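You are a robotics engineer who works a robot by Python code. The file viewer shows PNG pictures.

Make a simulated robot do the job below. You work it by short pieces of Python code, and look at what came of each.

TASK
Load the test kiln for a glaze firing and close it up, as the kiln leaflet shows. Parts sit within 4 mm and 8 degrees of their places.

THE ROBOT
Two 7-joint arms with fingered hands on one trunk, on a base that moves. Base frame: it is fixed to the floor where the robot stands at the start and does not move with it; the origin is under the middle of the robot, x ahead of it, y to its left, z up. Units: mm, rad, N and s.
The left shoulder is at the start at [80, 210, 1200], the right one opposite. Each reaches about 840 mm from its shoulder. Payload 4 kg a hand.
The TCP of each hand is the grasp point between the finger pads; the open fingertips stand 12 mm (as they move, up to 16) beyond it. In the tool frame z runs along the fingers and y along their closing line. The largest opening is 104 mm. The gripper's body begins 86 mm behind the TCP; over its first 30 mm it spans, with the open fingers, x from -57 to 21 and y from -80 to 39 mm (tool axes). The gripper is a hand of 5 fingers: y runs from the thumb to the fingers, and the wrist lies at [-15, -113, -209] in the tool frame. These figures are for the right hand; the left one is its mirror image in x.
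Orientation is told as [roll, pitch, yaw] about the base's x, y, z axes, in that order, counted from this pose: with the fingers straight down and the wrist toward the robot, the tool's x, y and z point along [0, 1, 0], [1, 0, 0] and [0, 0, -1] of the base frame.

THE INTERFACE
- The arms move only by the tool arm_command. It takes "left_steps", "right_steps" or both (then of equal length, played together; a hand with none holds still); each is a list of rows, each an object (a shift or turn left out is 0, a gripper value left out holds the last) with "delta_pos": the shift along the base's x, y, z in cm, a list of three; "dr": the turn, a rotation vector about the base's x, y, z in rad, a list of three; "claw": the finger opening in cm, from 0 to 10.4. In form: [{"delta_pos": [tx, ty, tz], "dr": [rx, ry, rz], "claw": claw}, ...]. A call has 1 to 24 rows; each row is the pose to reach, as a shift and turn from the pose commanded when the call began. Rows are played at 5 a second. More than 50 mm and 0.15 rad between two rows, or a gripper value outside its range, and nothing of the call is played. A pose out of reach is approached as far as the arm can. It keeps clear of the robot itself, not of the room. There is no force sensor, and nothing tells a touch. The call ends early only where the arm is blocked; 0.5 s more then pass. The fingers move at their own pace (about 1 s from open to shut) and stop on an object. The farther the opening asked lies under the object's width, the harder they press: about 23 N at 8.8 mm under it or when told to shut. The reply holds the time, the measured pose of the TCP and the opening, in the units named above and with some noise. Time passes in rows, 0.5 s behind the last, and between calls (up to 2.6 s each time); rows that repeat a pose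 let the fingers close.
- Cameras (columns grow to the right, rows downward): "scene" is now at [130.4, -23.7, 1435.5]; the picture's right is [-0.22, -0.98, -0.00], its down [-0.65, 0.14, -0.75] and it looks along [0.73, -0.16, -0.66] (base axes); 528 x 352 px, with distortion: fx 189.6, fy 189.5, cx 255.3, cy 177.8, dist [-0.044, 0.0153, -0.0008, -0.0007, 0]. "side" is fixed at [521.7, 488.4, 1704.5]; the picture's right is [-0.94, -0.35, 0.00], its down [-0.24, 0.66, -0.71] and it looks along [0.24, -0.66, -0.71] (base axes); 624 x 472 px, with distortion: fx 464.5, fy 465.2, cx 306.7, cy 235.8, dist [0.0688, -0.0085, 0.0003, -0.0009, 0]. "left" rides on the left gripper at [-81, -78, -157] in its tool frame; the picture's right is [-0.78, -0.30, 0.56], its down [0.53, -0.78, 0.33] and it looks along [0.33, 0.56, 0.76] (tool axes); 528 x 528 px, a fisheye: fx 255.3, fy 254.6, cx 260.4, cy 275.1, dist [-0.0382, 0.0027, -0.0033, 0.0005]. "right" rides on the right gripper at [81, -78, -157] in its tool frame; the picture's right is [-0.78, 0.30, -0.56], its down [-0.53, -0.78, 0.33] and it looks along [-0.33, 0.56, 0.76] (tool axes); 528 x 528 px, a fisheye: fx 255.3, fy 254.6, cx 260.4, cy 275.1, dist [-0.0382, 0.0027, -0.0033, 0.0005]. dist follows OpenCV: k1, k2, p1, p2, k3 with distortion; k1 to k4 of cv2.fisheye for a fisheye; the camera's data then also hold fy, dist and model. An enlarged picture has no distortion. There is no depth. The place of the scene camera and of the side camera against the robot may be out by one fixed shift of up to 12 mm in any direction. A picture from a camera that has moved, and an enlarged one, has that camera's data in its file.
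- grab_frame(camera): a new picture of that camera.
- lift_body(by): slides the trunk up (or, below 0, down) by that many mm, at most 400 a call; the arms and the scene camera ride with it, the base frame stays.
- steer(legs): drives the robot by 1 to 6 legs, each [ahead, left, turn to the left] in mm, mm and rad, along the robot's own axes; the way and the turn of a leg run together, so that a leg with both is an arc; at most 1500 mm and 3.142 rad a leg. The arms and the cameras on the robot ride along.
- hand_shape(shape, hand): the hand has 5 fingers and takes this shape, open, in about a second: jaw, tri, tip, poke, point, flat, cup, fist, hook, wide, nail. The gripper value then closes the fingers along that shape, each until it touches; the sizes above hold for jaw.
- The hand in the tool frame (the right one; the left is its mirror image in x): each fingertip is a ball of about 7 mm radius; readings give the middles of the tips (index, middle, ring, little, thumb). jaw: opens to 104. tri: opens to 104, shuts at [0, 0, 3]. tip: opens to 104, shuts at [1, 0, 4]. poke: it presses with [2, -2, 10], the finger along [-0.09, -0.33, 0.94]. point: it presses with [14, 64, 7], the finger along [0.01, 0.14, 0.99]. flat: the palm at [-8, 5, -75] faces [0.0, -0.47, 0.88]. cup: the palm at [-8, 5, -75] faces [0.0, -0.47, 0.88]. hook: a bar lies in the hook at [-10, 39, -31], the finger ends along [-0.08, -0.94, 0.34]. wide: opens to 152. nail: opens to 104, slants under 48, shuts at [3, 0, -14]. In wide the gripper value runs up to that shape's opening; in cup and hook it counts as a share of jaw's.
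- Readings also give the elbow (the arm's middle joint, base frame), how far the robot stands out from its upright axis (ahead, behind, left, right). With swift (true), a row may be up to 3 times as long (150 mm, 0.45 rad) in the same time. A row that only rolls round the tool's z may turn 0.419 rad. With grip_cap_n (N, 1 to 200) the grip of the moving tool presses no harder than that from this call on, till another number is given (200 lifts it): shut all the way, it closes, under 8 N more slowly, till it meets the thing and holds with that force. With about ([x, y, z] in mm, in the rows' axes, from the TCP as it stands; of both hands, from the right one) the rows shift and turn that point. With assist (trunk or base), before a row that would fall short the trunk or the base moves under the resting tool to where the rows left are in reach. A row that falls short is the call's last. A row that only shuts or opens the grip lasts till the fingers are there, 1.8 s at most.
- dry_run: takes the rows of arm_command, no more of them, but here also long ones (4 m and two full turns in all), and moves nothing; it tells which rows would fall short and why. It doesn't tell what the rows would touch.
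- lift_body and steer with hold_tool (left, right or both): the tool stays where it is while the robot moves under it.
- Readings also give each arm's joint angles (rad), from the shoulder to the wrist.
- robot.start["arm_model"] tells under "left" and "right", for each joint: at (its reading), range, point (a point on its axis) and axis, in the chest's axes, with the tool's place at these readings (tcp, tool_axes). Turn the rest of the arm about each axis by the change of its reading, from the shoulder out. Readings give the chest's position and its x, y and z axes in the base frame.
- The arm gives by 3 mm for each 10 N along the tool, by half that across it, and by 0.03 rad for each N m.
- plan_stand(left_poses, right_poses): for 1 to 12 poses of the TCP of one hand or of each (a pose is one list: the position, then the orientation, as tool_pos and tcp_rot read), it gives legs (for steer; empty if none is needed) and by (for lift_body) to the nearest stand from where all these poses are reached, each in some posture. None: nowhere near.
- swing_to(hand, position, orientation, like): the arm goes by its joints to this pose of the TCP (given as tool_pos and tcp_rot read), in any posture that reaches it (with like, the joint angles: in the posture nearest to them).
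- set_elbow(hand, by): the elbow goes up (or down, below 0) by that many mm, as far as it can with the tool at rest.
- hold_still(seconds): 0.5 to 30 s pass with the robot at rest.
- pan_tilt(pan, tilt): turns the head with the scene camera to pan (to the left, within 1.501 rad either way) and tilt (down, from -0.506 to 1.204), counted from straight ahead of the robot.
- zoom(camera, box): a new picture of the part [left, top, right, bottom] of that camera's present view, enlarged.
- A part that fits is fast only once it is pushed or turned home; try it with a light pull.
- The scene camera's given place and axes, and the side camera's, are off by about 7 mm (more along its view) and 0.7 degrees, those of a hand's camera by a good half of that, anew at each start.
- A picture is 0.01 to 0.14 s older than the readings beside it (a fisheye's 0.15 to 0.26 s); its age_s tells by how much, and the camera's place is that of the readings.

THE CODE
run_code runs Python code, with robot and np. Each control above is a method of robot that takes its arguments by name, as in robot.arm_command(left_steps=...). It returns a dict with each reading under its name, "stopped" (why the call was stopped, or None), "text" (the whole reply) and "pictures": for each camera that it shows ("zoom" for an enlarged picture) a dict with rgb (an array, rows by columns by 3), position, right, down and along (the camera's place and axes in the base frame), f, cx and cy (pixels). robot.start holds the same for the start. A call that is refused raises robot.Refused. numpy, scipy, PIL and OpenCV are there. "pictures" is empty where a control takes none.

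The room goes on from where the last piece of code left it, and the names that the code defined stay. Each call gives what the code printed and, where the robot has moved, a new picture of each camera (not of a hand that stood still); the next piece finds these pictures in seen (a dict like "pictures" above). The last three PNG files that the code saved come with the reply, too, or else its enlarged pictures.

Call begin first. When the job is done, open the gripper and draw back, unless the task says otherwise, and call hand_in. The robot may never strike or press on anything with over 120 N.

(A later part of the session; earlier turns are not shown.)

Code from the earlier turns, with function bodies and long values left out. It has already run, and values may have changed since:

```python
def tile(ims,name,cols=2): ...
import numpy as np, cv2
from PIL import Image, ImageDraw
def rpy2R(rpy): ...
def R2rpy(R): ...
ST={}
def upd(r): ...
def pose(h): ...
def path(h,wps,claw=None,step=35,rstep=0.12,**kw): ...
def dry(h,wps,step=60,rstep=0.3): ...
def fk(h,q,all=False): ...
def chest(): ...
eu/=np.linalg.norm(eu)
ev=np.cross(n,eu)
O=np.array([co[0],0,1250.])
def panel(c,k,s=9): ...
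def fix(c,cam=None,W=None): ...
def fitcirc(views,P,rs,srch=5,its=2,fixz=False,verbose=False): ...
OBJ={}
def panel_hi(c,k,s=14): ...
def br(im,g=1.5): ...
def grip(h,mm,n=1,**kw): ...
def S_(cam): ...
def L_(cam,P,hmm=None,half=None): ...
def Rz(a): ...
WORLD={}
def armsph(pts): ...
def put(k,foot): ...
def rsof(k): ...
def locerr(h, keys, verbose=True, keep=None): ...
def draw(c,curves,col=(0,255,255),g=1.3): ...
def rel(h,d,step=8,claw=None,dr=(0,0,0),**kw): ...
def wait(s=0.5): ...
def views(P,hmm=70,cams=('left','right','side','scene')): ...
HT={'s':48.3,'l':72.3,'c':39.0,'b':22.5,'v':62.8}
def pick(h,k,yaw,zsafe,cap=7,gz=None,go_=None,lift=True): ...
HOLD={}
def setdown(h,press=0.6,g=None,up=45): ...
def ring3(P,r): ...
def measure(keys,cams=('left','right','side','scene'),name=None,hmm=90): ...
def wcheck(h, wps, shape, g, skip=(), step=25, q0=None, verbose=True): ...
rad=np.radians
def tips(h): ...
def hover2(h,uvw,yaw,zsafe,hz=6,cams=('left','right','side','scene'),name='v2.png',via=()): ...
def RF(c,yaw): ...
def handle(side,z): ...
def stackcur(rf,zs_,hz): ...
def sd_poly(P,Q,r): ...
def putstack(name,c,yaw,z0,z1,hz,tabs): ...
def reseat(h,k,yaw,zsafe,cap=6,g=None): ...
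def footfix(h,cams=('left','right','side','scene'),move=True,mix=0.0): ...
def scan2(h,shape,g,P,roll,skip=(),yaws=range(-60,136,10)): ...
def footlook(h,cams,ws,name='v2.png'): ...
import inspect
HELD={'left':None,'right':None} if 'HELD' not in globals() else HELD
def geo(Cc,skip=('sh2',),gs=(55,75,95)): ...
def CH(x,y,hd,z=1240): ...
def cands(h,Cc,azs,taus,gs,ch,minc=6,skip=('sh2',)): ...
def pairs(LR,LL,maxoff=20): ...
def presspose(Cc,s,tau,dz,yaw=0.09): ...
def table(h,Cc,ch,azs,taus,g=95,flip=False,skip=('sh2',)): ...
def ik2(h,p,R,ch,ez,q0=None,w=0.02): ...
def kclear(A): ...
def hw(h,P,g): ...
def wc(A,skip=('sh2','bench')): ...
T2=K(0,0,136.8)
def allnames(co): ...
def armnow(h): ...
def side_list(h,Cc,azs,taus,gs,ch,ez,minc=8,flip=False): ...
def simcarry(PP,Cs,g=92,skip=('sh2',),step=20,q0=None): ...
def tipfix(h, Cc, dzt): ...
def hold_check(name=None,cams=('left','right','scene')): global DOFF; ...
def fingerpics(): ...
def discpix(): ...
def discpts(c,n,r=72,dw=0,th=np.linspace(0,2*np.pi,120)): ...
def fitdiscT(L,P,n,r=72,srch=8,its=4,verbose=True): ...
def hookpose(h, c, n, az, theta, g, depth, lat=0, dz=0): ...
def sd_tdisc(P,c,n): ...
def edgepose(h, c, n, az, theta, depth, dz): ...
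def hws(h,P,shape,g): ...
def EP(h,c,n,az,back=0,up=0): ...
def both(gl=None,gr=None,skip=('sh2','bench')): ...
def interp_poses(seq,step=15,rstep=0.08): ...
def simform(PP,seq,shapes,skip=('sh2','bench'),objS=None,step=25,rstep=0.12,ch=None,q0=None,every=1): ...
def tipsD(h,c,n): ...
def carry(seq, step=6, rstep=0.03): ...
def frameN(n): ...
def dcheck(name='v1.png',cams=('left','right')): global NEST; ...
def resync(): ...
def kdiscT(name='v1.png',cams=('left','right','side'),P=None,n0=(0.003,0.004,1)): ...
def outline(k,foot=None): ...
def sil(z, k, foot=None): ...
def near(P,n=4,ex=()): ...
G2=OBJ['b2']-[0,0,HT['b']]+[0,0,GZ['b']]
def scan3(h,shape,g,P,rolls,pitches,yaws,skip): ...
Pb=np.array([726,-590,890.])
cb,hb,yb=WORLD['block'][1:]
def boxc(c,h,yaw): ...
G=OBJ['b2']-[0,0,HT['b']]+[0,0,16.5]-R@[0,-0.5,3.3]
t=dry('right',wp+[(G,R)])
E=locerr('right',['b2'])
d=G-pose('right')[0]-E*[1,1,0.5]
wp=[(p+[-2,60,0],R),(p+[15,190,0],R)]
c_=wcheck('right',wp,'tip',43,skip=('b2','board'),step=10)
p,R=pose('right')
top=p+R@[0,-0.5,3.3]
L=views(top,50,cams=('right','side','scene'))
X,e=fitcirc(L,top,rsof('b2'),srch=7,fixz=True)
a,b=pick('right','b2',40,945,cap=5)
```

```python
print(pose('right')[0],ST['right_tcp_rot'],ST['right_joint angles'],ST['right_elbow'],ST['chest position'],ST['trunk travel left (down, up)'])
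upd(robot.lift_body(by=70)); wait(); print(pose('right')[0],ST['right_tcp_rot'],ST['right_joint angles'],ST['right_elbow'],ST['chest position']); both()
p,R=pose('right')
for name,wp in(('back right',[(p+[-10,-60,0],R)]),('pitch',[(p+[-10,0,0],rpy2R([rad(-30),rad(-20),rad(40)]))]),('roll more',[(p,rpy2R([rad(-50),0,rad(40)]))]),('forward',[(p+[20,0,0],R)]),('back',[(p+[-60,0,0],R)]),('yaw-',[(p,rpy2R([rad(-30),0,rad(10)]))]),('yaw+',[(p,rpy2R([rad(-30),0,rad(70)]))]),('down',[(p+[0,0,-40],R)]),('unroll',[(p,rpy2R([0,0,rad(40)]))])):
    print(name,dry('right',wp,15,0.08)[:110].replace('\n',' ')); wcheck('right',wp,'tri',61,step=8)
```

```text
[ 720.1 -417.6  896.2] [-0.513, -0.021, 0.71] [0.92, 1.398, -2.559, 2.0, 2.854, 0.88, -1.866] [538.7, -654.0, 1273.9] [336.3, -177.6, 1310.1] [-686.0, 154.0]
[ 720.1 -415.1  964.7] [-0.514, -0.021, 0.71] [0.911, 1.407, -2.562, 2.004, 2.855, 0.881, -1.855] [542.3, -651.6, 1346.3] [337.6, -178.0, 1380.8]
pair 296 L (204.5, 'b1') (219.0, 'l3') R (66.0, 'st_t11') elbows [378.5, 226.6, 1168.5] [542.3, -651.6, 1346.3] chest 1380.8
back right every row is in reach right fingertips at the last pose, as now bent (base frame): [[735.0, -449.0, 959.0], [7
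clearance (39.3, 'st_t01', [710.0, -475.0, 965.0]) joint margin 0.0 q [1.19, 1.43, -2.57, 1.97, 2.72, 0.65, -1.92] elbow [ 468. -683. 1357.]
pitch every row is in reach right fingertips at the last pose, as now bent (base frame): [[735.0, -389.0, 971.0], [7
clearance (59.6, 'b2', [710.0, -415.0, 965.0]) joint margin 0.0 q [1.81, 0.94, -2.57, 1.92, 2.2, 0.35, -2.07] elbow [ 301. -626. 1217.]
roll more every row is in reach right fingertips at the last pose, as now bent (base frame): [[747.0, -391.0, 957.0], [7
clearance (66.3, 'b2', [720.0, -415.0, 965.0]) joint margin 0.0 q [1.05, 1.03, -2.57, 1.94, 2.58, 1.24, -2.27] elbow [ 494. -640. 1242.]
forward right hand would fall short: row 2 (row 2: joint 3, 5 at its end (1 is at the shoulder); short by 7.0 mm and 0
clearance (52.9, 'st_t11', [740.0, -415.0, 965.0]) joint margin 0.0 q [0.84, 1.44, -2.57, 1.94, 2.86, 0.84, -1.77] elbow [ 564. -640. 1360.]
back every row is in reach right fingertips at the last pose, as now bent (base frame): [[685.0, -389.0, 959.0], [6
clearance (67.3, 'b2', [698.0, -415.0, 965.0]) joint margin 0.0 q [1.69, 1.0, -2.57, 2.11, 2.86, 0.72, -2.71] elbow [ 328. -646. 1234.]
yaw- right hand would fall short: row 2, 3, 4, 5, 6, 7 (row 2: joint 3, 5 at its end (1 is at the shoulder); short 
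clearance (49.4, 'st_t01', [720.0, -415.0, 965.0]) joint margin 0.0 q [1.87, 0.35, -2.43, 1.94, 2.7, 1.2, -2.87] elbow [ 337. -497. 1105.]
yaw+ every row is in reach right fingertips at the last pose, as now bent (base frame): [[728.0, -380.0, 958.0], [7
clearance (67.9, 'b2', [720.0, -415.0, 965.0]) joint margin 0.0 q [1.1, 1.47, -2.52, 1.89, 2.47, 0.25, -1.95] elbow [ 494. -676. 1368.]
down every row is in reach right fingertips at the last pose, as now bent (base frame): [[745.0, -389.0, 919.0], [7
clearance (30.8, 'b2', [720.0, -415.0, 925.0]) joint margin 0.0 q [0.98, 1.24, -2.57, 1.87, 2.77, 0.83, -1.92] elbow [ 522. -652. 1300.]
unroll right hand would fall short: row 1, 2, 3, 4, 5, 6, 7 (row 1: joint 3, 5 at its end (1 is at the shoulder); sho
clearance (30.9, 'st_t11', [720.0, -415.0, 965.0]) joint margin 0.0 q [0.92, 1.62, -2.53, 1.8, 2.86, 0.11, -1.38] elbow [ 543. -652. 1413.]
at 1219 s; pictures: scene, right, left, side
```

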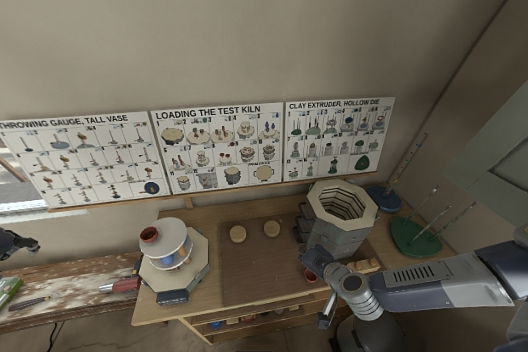

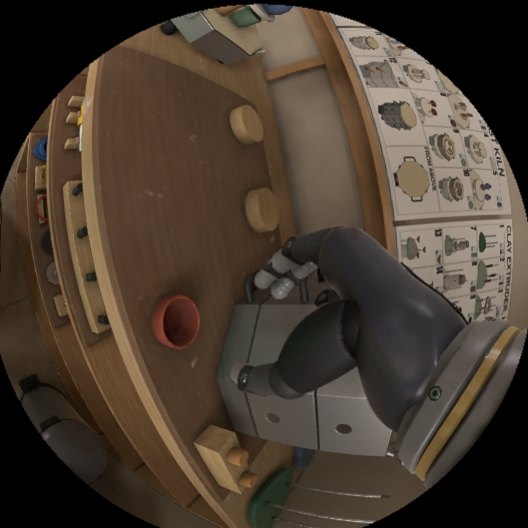

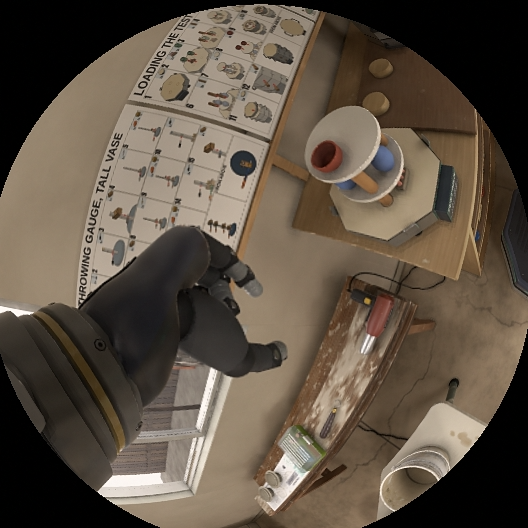

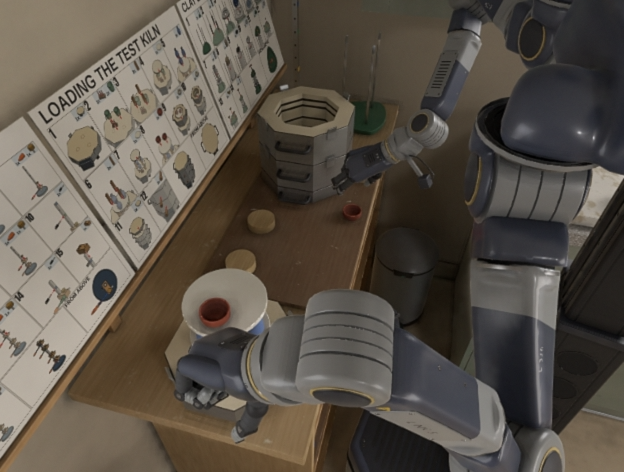

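```python
upd(robot.steer(legs=[[-100,0,0]])); wait(); print(ST['robot x, y, heading'],pose('right')[0])
def swingsim(h,q1,shape,g,n=20):
    q0=np.array(ST[h+'_joint angles']); cp,cR=chest(); worst=(1e9,); 
    for f in np.linspace(0,1,n):
        P_,T_,pts,ax=fk(h,q0+(q1-q0)*f,all=True); p=cp+cR@P_; A=np.vstack([hws(h,(p,cR@T_),shape,g),armsph(np.array(pts)@cR.T+cp)]); c=wc(A,())
        if c[0]<worst[0]: worst=c+(round(f,2),p.round().tolist())
    return worst
pT=np.array([600,-360,1040.]); RT=rpy2R([0,0,0.6]); q1,e,pts=ik2('right',pT,RT,None,1250); print(np.round(q1,2),e,pts[3]); w=swingsim('right',q1,'tri',61); print(w)
if w[0]>70:
    r=upd(robot.swing_to(hand='right',position=pT.tolist(),orientation=[0,0,0.6],like=list(map(float,q1)))); wait(); print(r['stopped'],pose('right')[0],ST['right_joint angles'],ST['right_elbow'],ST['chest position'])
```

```text
[235.3, -170.0, -0.098] [ 620.  -406.3  967.4]
[ 1.8 -0.4 -1.4  2.1  0.2 -1.8 -1.1] 0.29297156270957686 [ 311.4 -270.  1102.5]
(48.6, 'counter', 0.68, [660.0, -195.0, 1147.0])
at 1222 s; pictures: scene, right, left, side
```

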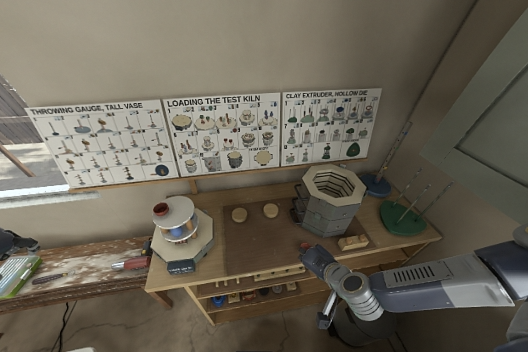

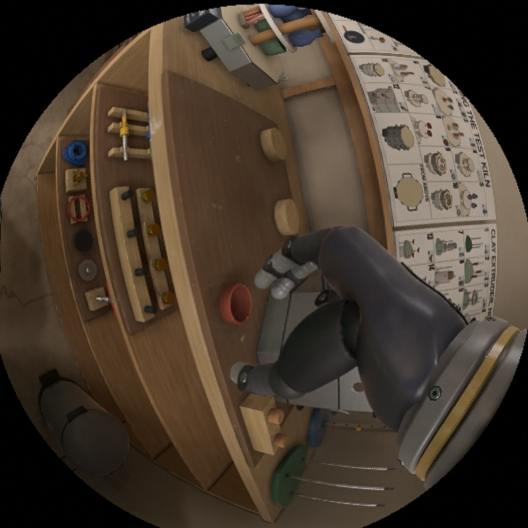

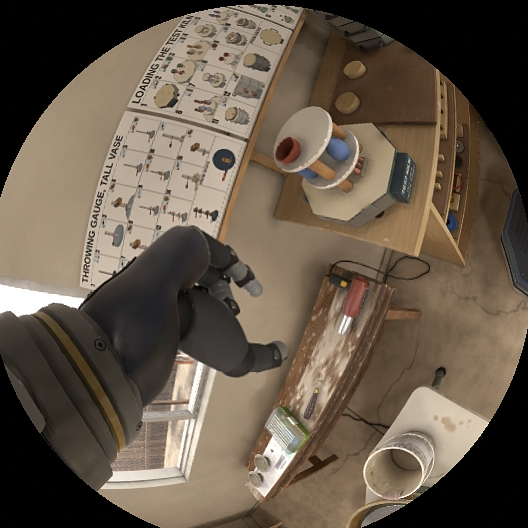

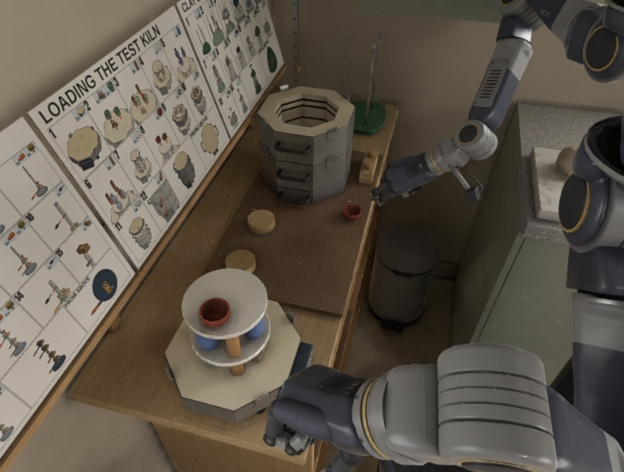

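```python
cp,cR=chest(); best=None
for q1 in([0.9,1.2,-1.4,1.9,0.9,-1.25,0.3],[0.9,1.3,-1.7,2.0,1.0,-1.0,0.0],[0.9,1.3,-1.9,2.0,0.9,-0.8,0.0],[1.0,1.3,-1.9,2.1,1.2,-0.8,-0.3]):
    q1=np.array(q1); P_,T_,pts,ax=fk('right',q1,all=True); w=swingsim('right',q1,'tri',61); print(q1.tolist(),(cp+cR@P_).round(),np.round(R2rpy(cR@T_),2).tolist(),w)
    if best is None or w[0]>best[0][0]: best=(w,q1,cp+cR@P_,R2rpy(cR@T_))
w,q1,pT,rT=best
if w[0]>70:
    r=upd(robot.swing_to(hand='right',position=list(map(float,pT)),orientation=list(map(float,rT)),like=list(map(float,q1)))); wait(); print(r['stopped'],pose('right')[0],ST['right_joint angles'],ST['right_elbow'],ST['chest position'])
```

```text
[0.9, 1.2, -1.4, 1.9, 0.9, -1.25, 0.3] [ 722. -365. 1150.] [-0.17, -0.03, 0.48] (91.0, 'b2', 0.0, [618.0, -406.0, 968.0])
[0.9, 1.3, -1.7, 2.0, 1.0, -1.0, 0.0] [ 662. -311. 1095.] [-0.27, 0.07, 1.0] (91.0, 'b2', 0.0, [618.0, -406.0, 968.0])
[0.9, 1.3, -1.9, 2.0, 0.9, -0.8, 0.0] [ 641. -294. 1052.] [-0.28, 0.05, 1.12] (91.0, 'b2', 0.0, [618.0, -406.0, 968.0])
[1.0, 1.3, -1.9, 2.1, 1.2, -0.8, -0.3] [ 577. -278. 1063.] [-0.15, 0.02, 1.31] (91.0, 'b2', 0.0, [618.0, -406.0, 968.0])
None [ 721.3 -364.2 1150.1] [0.895, 1.173, -1.374, 1.918, 0.878, -1.285, 0.293] [427.9, -624.8, 1258.5] [236.8, -167.8, 1379.1]
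at 1226 s; pictures: scene, right, side
```

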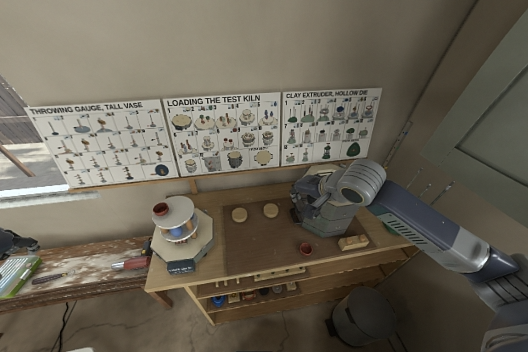

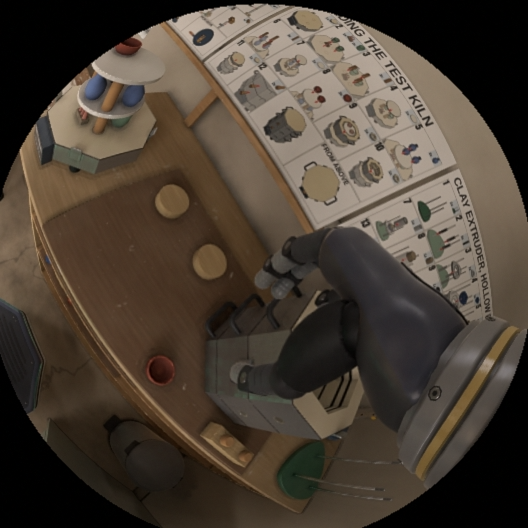

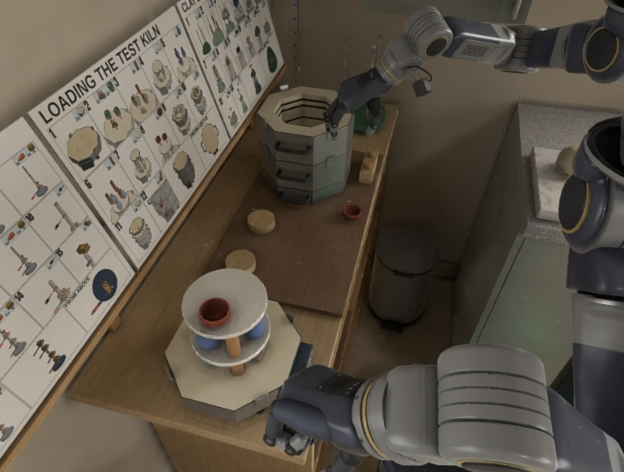

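```python
def mv(h,wp,skip=(),minc=8,step=25,claw=None,g=None,**kw):
    t=dry(h,wp); assert 'every row' in t,t
    c_=wcheck(h,wp,ST[h+'_shape'],g or claw or ST[h+'_finger_gap'],skip=skip,step=12); assert c_>minc,c_
    path(h,wp,claw=claw,step=step,**kw); wait(); e=pose(h)[0]-wp[-1][0]; assert np.linalg.norm(e)<6,e
mv('right',[(np.array([660,-400,1160.]),rpy2R([0,0,0.5]))])
upd(robot.lift_body(by=-110)); upd(robot.steer(legs=[[50,62,0]])); wait(); print(ST['robot x, y, heading'],ST['chest position'],pose('right')[0],pose('left')[0]); both()
L=views(OBJ['b2'],50,cams=('right','side','scene')); X,e=fitcirc(L,OBJ['b2'],rsof('b2'),srch=7,fixz=True); print(X,e); OBJ['b2']=X; put('b2',X-[0,0,22.5])
a,b=pick('right','b2',35,960,cap=5); tile([br(a),br(b)],'v1.png')
```

```text
clearance (120.6, 'st_t11', [711.0, -370.0, 1152.0]) joint margin 0.55 q [1.16, 1.13, -1.31, 2.01, 1.17, -1.33, 0.12] elbow [ 357. -644. 1246.]
[289.2, -111.3, -0.098] [292.2, -111.5, 1271.3] [ 716.4 -344.9 1049.3] [ 634.9  363.1 1089.5]
pair 296 L (236.3, 'l3') (236.0, 'l3') R (87.4, 'st_t11') elbows [337.5, 290.6, 1055.0] [409.8, -588.9, 1132.2] chest 1271.3
[ 718.6 -418.6  883.2] [0.5 0.2 0.4]
clearance (15.1, 'b2', [719.0, -419.0, 905.0]) joint margin 0.45 q [1.42, 0.86, -1.57, 1.69, 1.18, -1.08, -0.53] elbow [ 342. -554. 1077.]
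right landmarks [('b2', [-0.1, 0.5], 1.76)] -> [-0.   0.5 -0.1]
at grasp [-1.  -0.6 -1.5]
gap 39.8 [[8.4, 27.3, 4.2], [-9.0, 26.3, 4.6], [-24.7, -6.3, -62.3], [-36.9, -7.3, -69.0], [0.3, -30.3, 2.9]]
gap 40.6
at 1243 s; pictures: scene, right, left, side, v1.png
```

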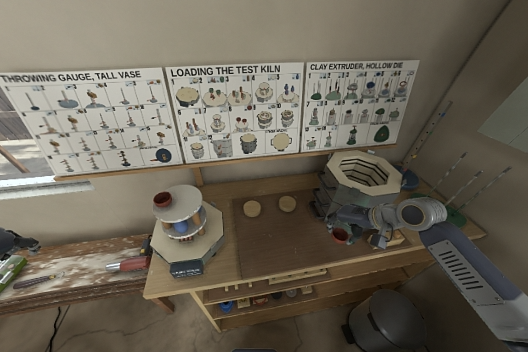

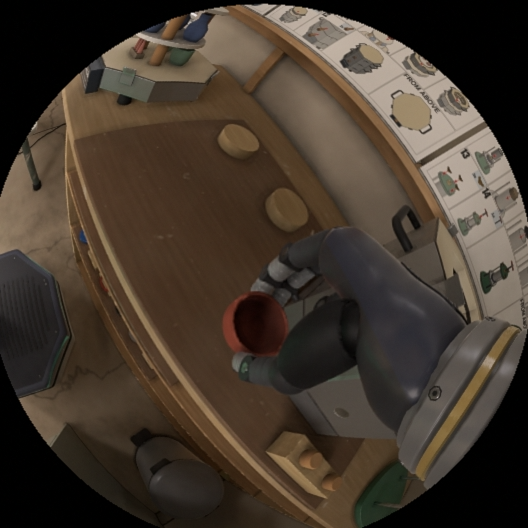

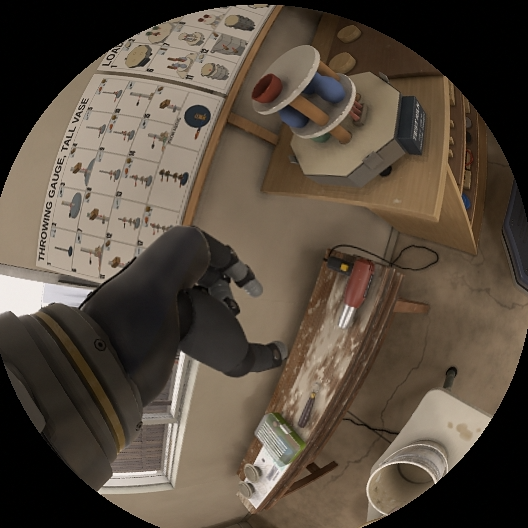

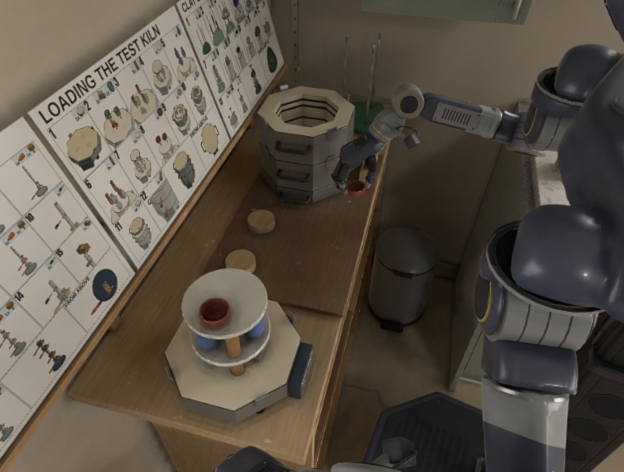

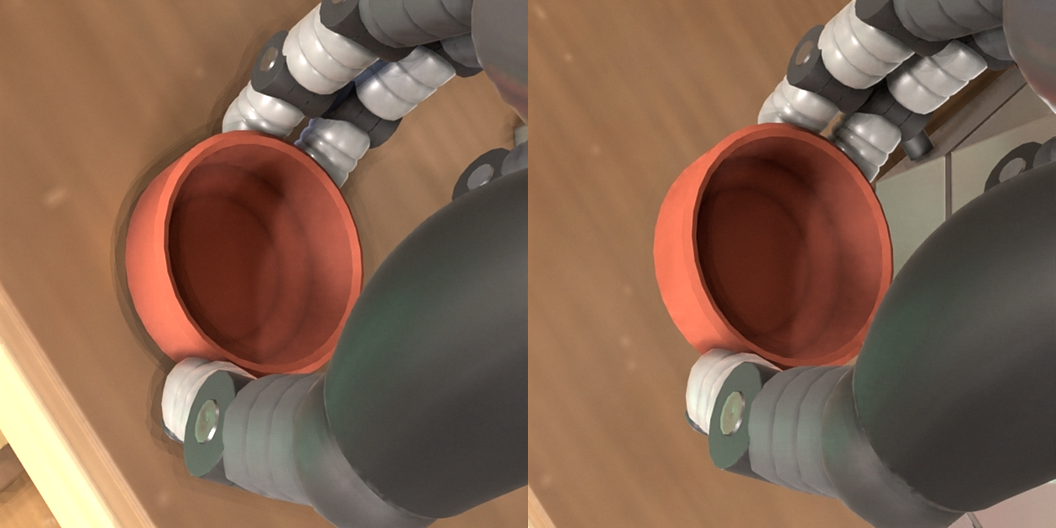

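```python
HELD['right']=True; HOLD['right']['dz']-=1.0
mv('right',[(np.array([722,-330,990.]),pose('right')[1])],step=20)
hover2('right',(36,0,137),30,1125,name='v1.png'); print(HOLD['right']['down'],ST['right_finger_gap'])
```

```text
clearance (35.1, 'st_t11', [718.0, -409.0, 965.0]) joint margin 0.5 q [1.17, 0.97, -1.45, 1.93, 1.08, -1.22, -0.07] elbow [ 402. -568. 1101.]
clearance (21.2, 'sh2', [816.0, 36.0, 1097.0]) joint margin 0.55 q [-0.19, 1.49, -1.31, 1.16, 0.97, -1.28, 0.73] elbow [ 647. -317. 1243.]
 left shift [-1.1 -0.8] top [ 1.3 -3.9] 1.67; right shift [ 0.4 -0.4] top [-1.4 -2.2] 1.64; side shift [-0.1 -0.5] top [-2.  -2.1] 1.91; scene shift [ 0.1 -0.4] top [-1.2 -1.1] 1.67;
 top off [-2.3 -1.5  1.1] res [0.8 0.3 0.2 0. ]
 left shift [-1.  -0.8] top [ 1.8 -0.8] 1.50; right shift [-0.1 -1.1] top [ 0.3 -0.4] 1.55; side shift [-0.  -0.5] top [ 0.  -0.5] 1.84; scene shift [ 0.1 -0.3] top [ 0.3 -0.5] 1.64;
 top off [ 0.2 -0.4  0.2] res [0.7 0.  0.2 0.1]
7.434877317662313 40.7
at 1253 s; pictures: scene, right, side, v1.png
```

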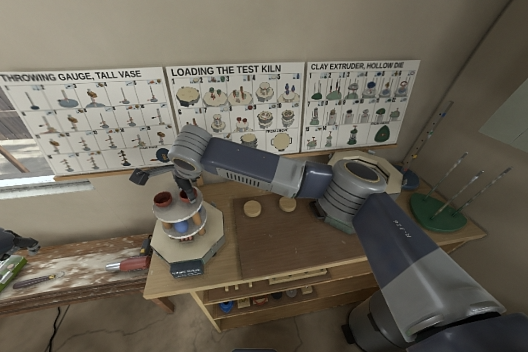

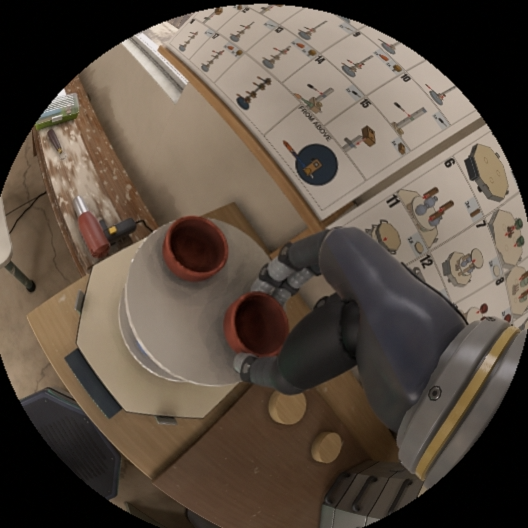

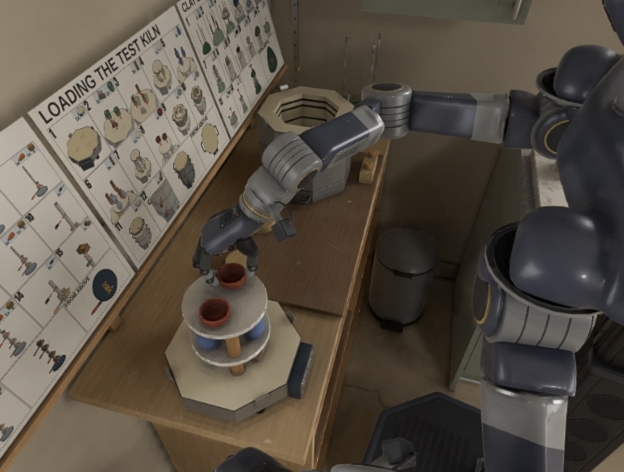

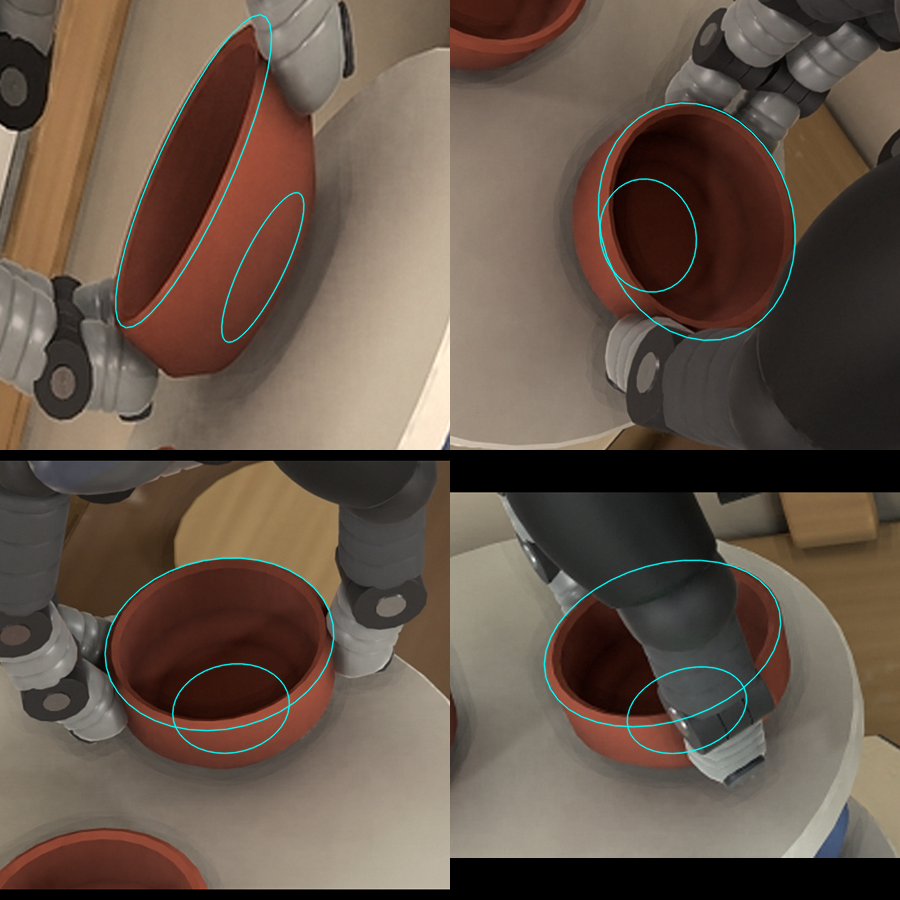

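```python
a=setdown('right',press=0.0,g=59,up=55)
L=measure(['b1','b2'],name='v1.png',hmm=90); c,n=kdiscT(None,P=T2,cams=('right','side','scene'))
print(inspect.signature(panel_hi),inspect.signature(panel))
import os; print([f for f in os.listdir('.') if not f[0].isdigit()][:80])
```

```text
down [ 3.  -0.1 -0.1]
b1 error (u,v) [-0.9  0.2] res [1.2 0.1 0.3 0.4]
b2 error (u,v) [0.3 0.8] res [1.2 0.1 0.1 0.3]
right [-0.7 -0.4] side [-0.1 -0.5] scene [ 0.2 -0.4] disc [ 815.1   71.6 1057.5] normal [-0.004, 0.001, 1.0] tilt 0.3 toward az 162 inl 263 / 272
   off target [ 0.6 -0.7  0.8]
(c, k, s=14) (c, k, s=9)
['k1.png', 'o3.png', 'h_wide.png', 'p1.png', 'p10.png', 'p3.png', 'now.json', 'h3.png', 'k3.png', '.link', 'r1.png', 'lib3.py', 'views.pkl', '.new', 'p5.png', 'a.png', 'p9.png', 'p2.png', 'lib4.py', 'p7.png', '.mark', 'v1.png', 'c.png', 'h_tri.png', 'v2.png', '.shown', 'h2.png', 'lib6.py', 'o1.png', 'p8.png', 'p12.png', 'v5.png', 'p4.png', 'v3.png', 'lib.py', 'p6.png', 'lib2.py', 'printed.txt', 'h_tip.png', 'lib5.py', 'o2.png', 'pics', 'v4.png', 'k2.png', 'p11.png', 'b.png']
at 1260 s; pictures: scene, right, side, v1.png
```

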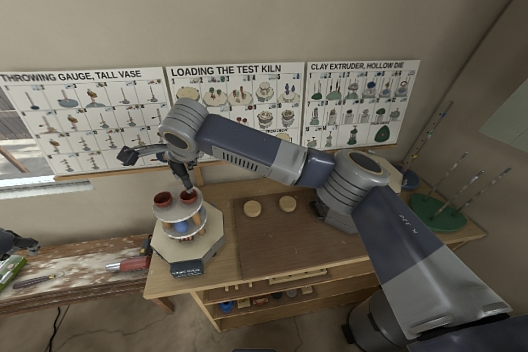

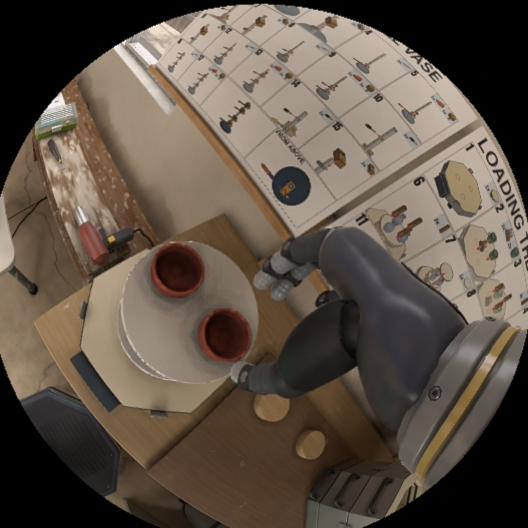

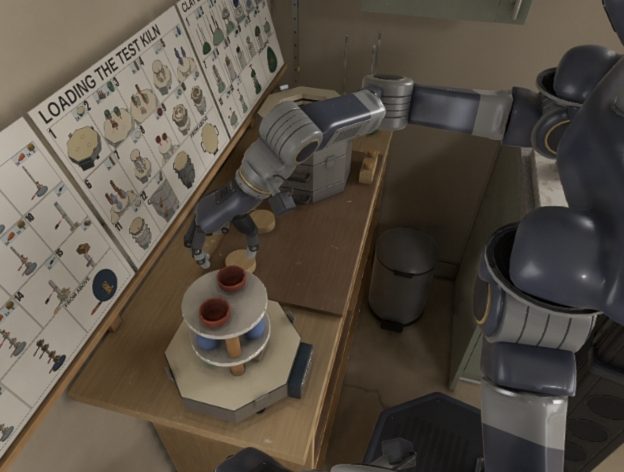

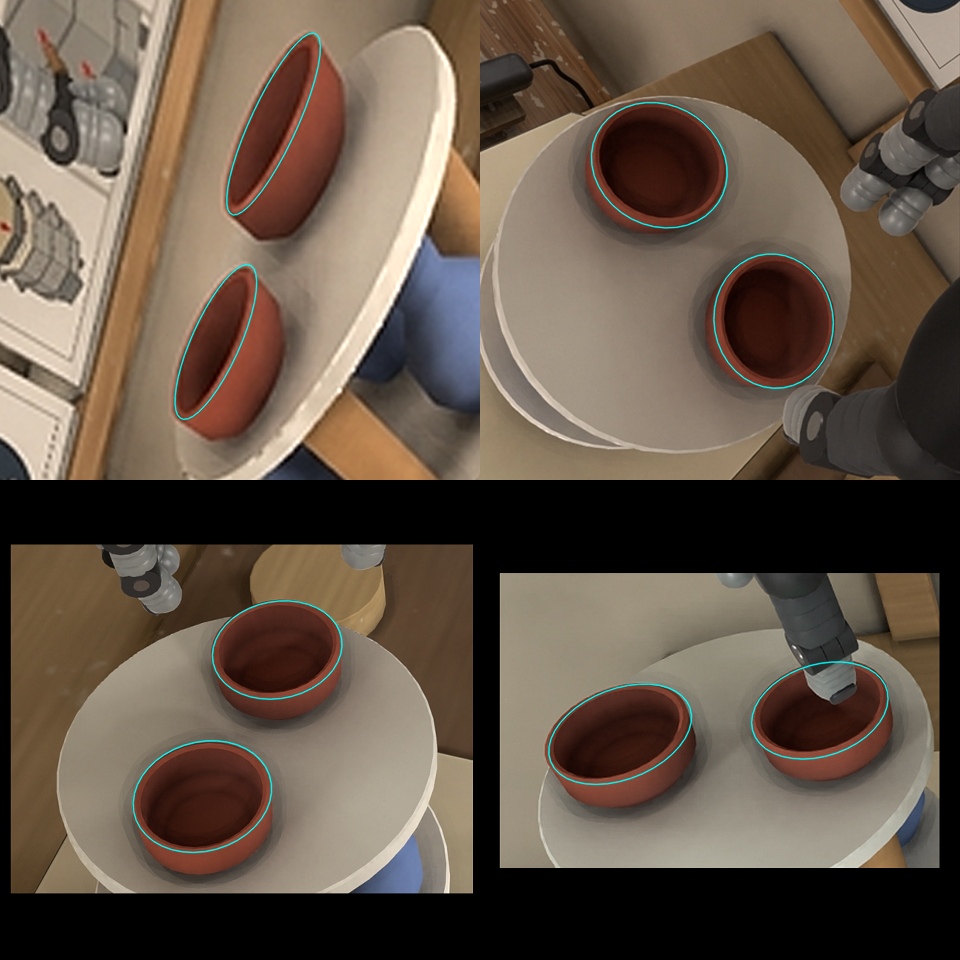

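```python
mv('right',[(pose('right')[0]+[0,0,20],pose('right')[1]),(np.array([700,-250,1130.]),rpy2R([0,0,0.4])),(np.array([620,-480,1140.]),rpy2R([0,0,0.3]))],step=30)
ims=[np.array(Image.open(f'p{k}.png').convert('RGB')) for k in(7,8,9,10,11,12)]; print([i.shape for i in ims])
ims=[cv2.resize(i,(600,int(600*i.shape[0]/i.shape[1])),interpolation=cv2.INTER_AREA) for i in ims]; tile(ims,'v1.png',3)
```

```text
clearance (50.9, 'b2', [818.0, 35.0, 1141.0]) joint margin 0.3 q [1.56, 1.16, -0.91, 2.06, 1.51, -1.68, -0.06] elbow [ 308. -594. 1142.]
[(828, 774, 3), (828, 774, 3), (828, 774, 3), (828, 774, 3), (828, 774, 3), (828, 774, 3)]
at 1266 s; pictures: scene, right, side, v1.png
```

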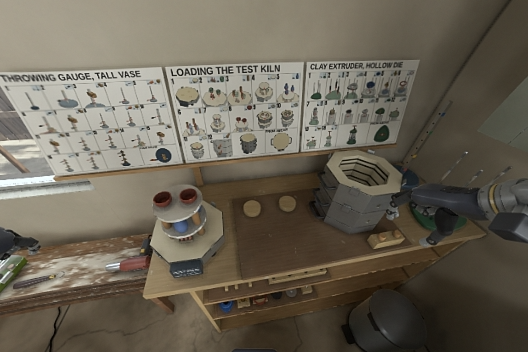

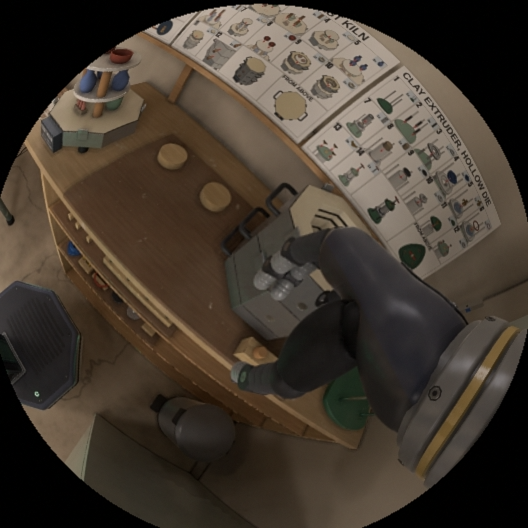

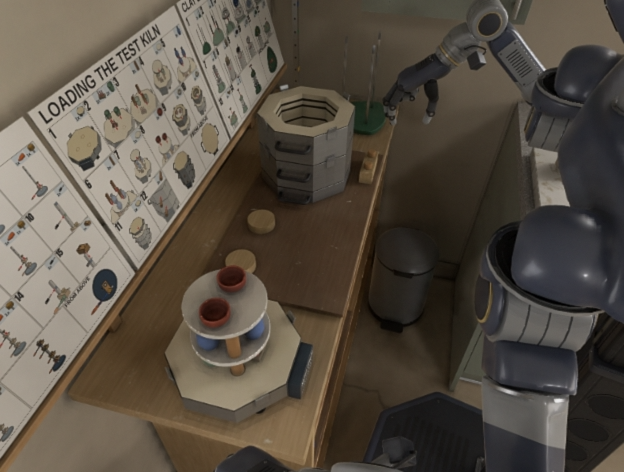

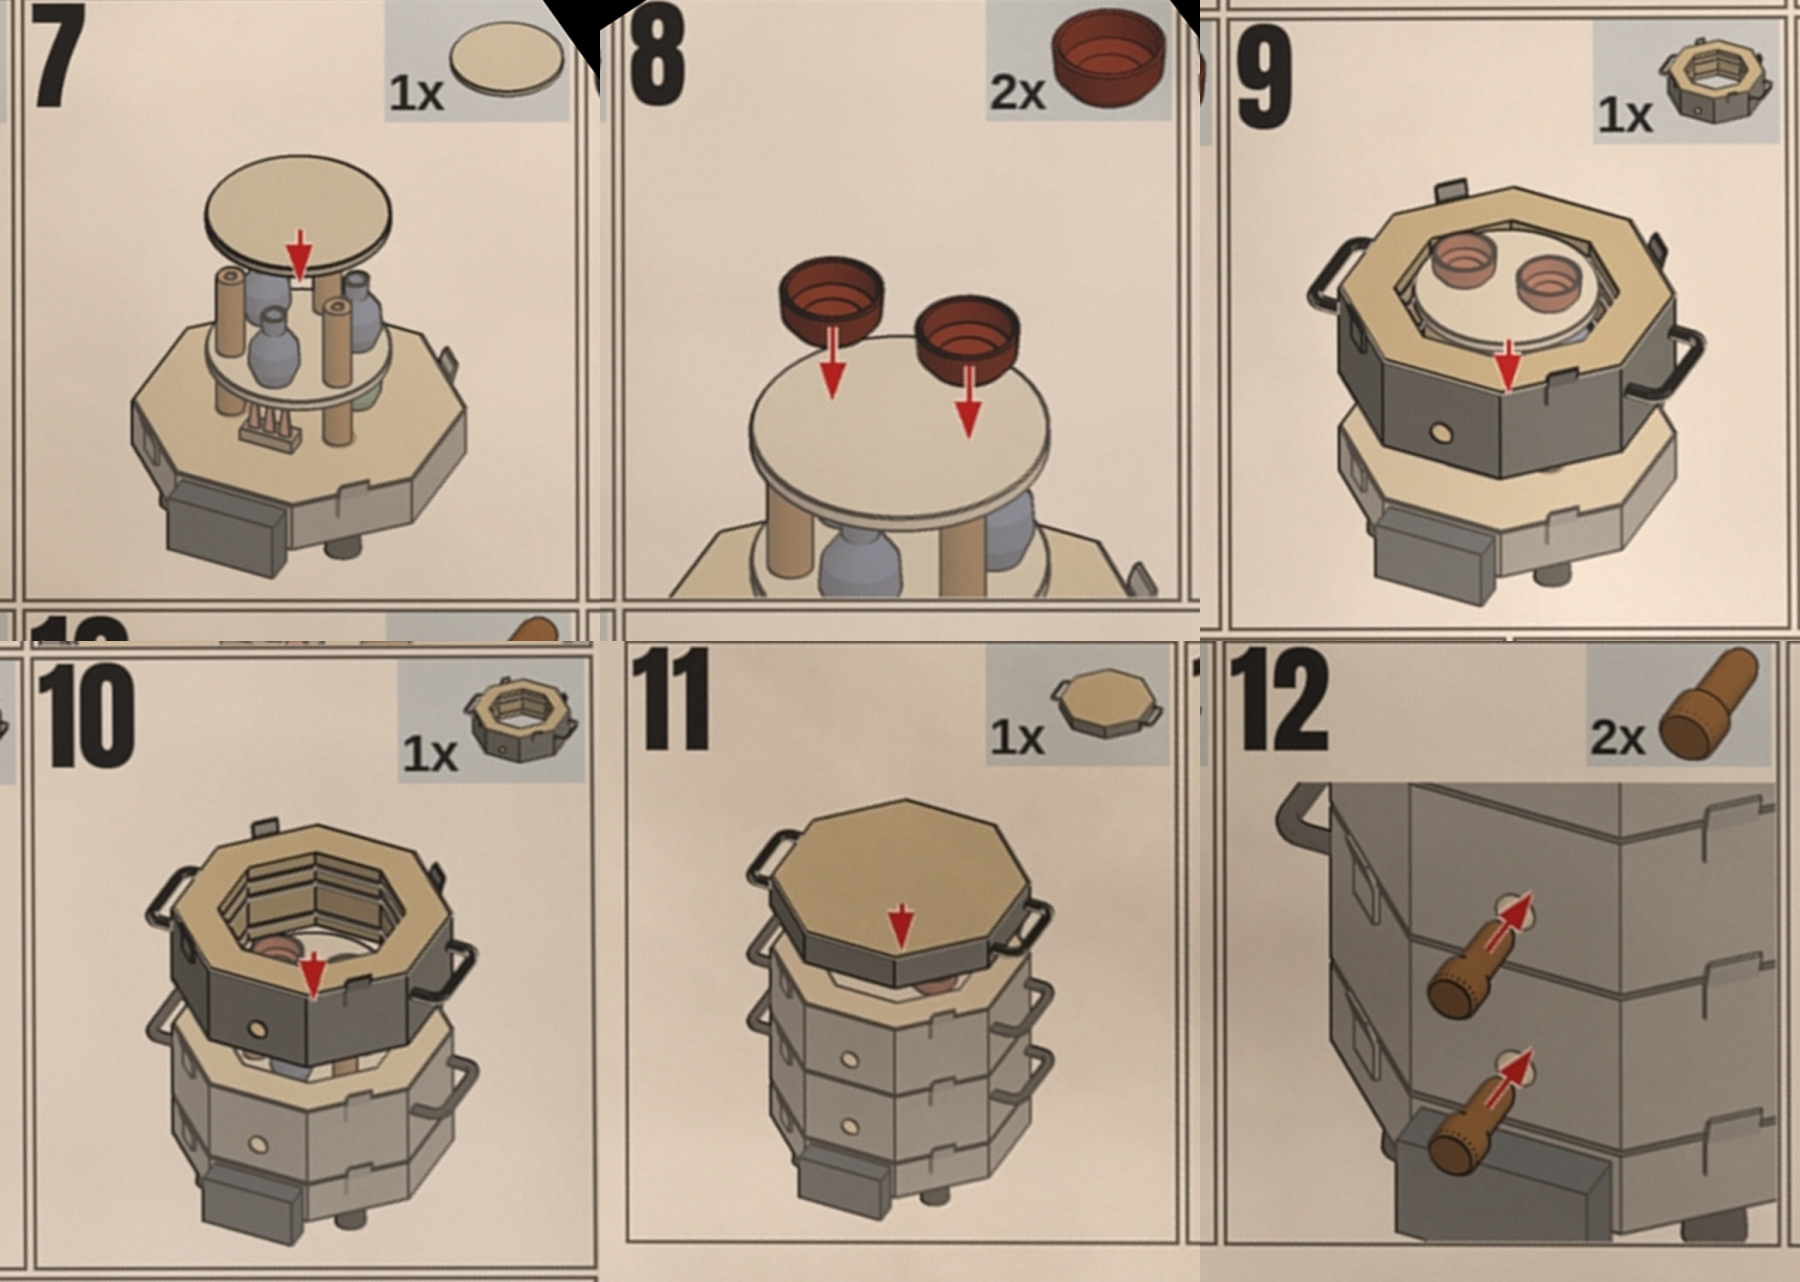

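```python
print('poster plane',O,np.round(eu,3).tolist(),np.round(ev,3).tolist())
nw=np.array([np.cos(0.083),np.sin(0.083),0]); print('n of O',O@nw,'dn/dz',(ev@nw)/ev[2])
upd(robot.pan_tilt(pan=-0.6,tilt=0.5))
mv('right',[(np.array([640,-330,1200.]),rpy2R([0.0,-0.2,-0.2]))],step=30)
c1=S_('scene'); c2=S_('side')
z1=fix(dict(robot.zoom(camera='scene',box=[200,60,480,300])['pictures']['zoom'],cam='scene')); z2=fix(dict(robot.zoom(camera='side',box=[250,0,450,160])['pictures']['zoom'],cam='side'))
tile([br(z1),br(z2)],'v1.png',2); print(z1['rgb'].shape,z2['rgb'].shape)
```

```text
poster plane [1027.3    0.  1250. ] [0.083, -0.997, 0.0] [-0.253, -0.021, -0.967]
n of O 1023.7384214539237 dn/dz 0.26257195063899275
clearance (102.8, 'counter', [622.0, -467.0, 1144.0]) joint margin 0.15 q [1.0, 1.68, -0.89, 2.4, 1.28, -1.86, 1.36] elbow [ 471. -600. 1291.]
(354, 528, 3) (471, 624, 3)
at 1270 s; pictures: scene, right, side, v1.png
```

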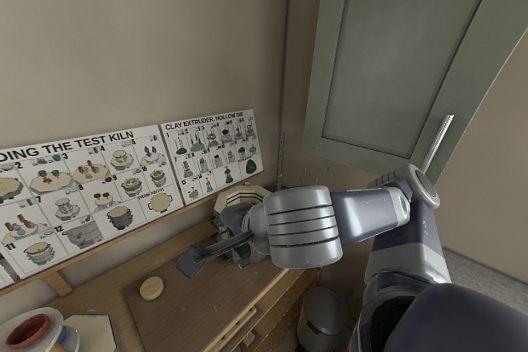

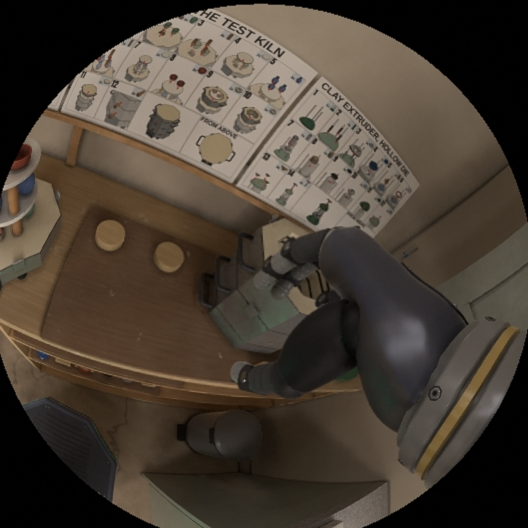

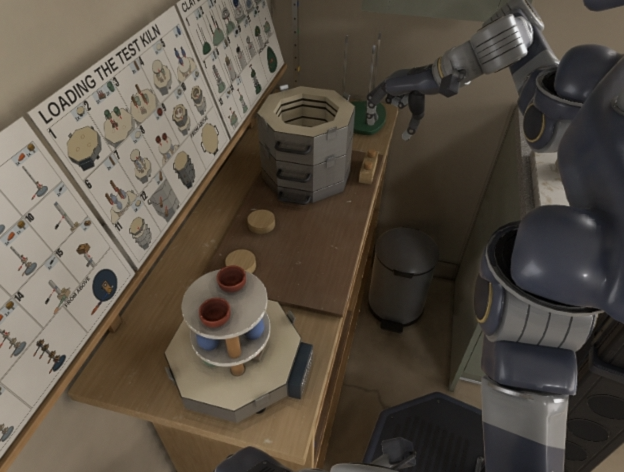

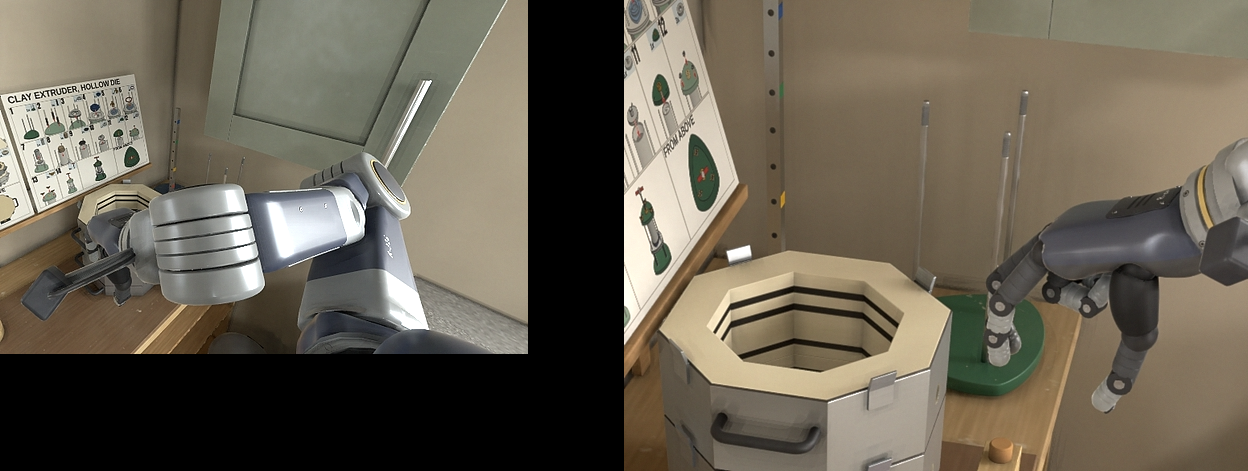

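```python
mv('right',[(np.array([620,-300,1080.]),rpy2R([0.0,0,0.3])),(np.array([680,-230,980.]),rpy2R([0.0,0,0.3]))],step=30)
c1=S_('scene'); c2=S_('side')
z1=fix(dict(robot.zoom(camera='scene',box=[240,60,480,260])['pictures']['zoom'],cam='scene')); z2=fix(dict(robot.zoom(camera='side',box=[270,0,550,170])['pictures']['zoom'],cam='side'))
tile([cv2.resize(br(z1),None,fx=1.6,fy=1.6,interpolation=cv2.INTER_CUBIC),cv2.resize(br(z2),None,fx=1.6,fy=1.6,interpolation=cv2.INTER_CUBIC)],'v1.png',2); print(z1['rgb'].shape,z2['rgb'].shape,ST['right_elbow'])
```

```text
clearance (108.5, 'board', [680.0, -230.0, 980.0]) joint margin 0.11 q [0.87, 1.14, -1.74, 2.16, 0.61, -1.28, 0.96] elbow [ 488. -562. 1149.]
(354, 528, 3) (471, 624, 3) [494.8, -567.0, 1156.0]
at 1273 s; pictures: scene, right, side, v1.png
```

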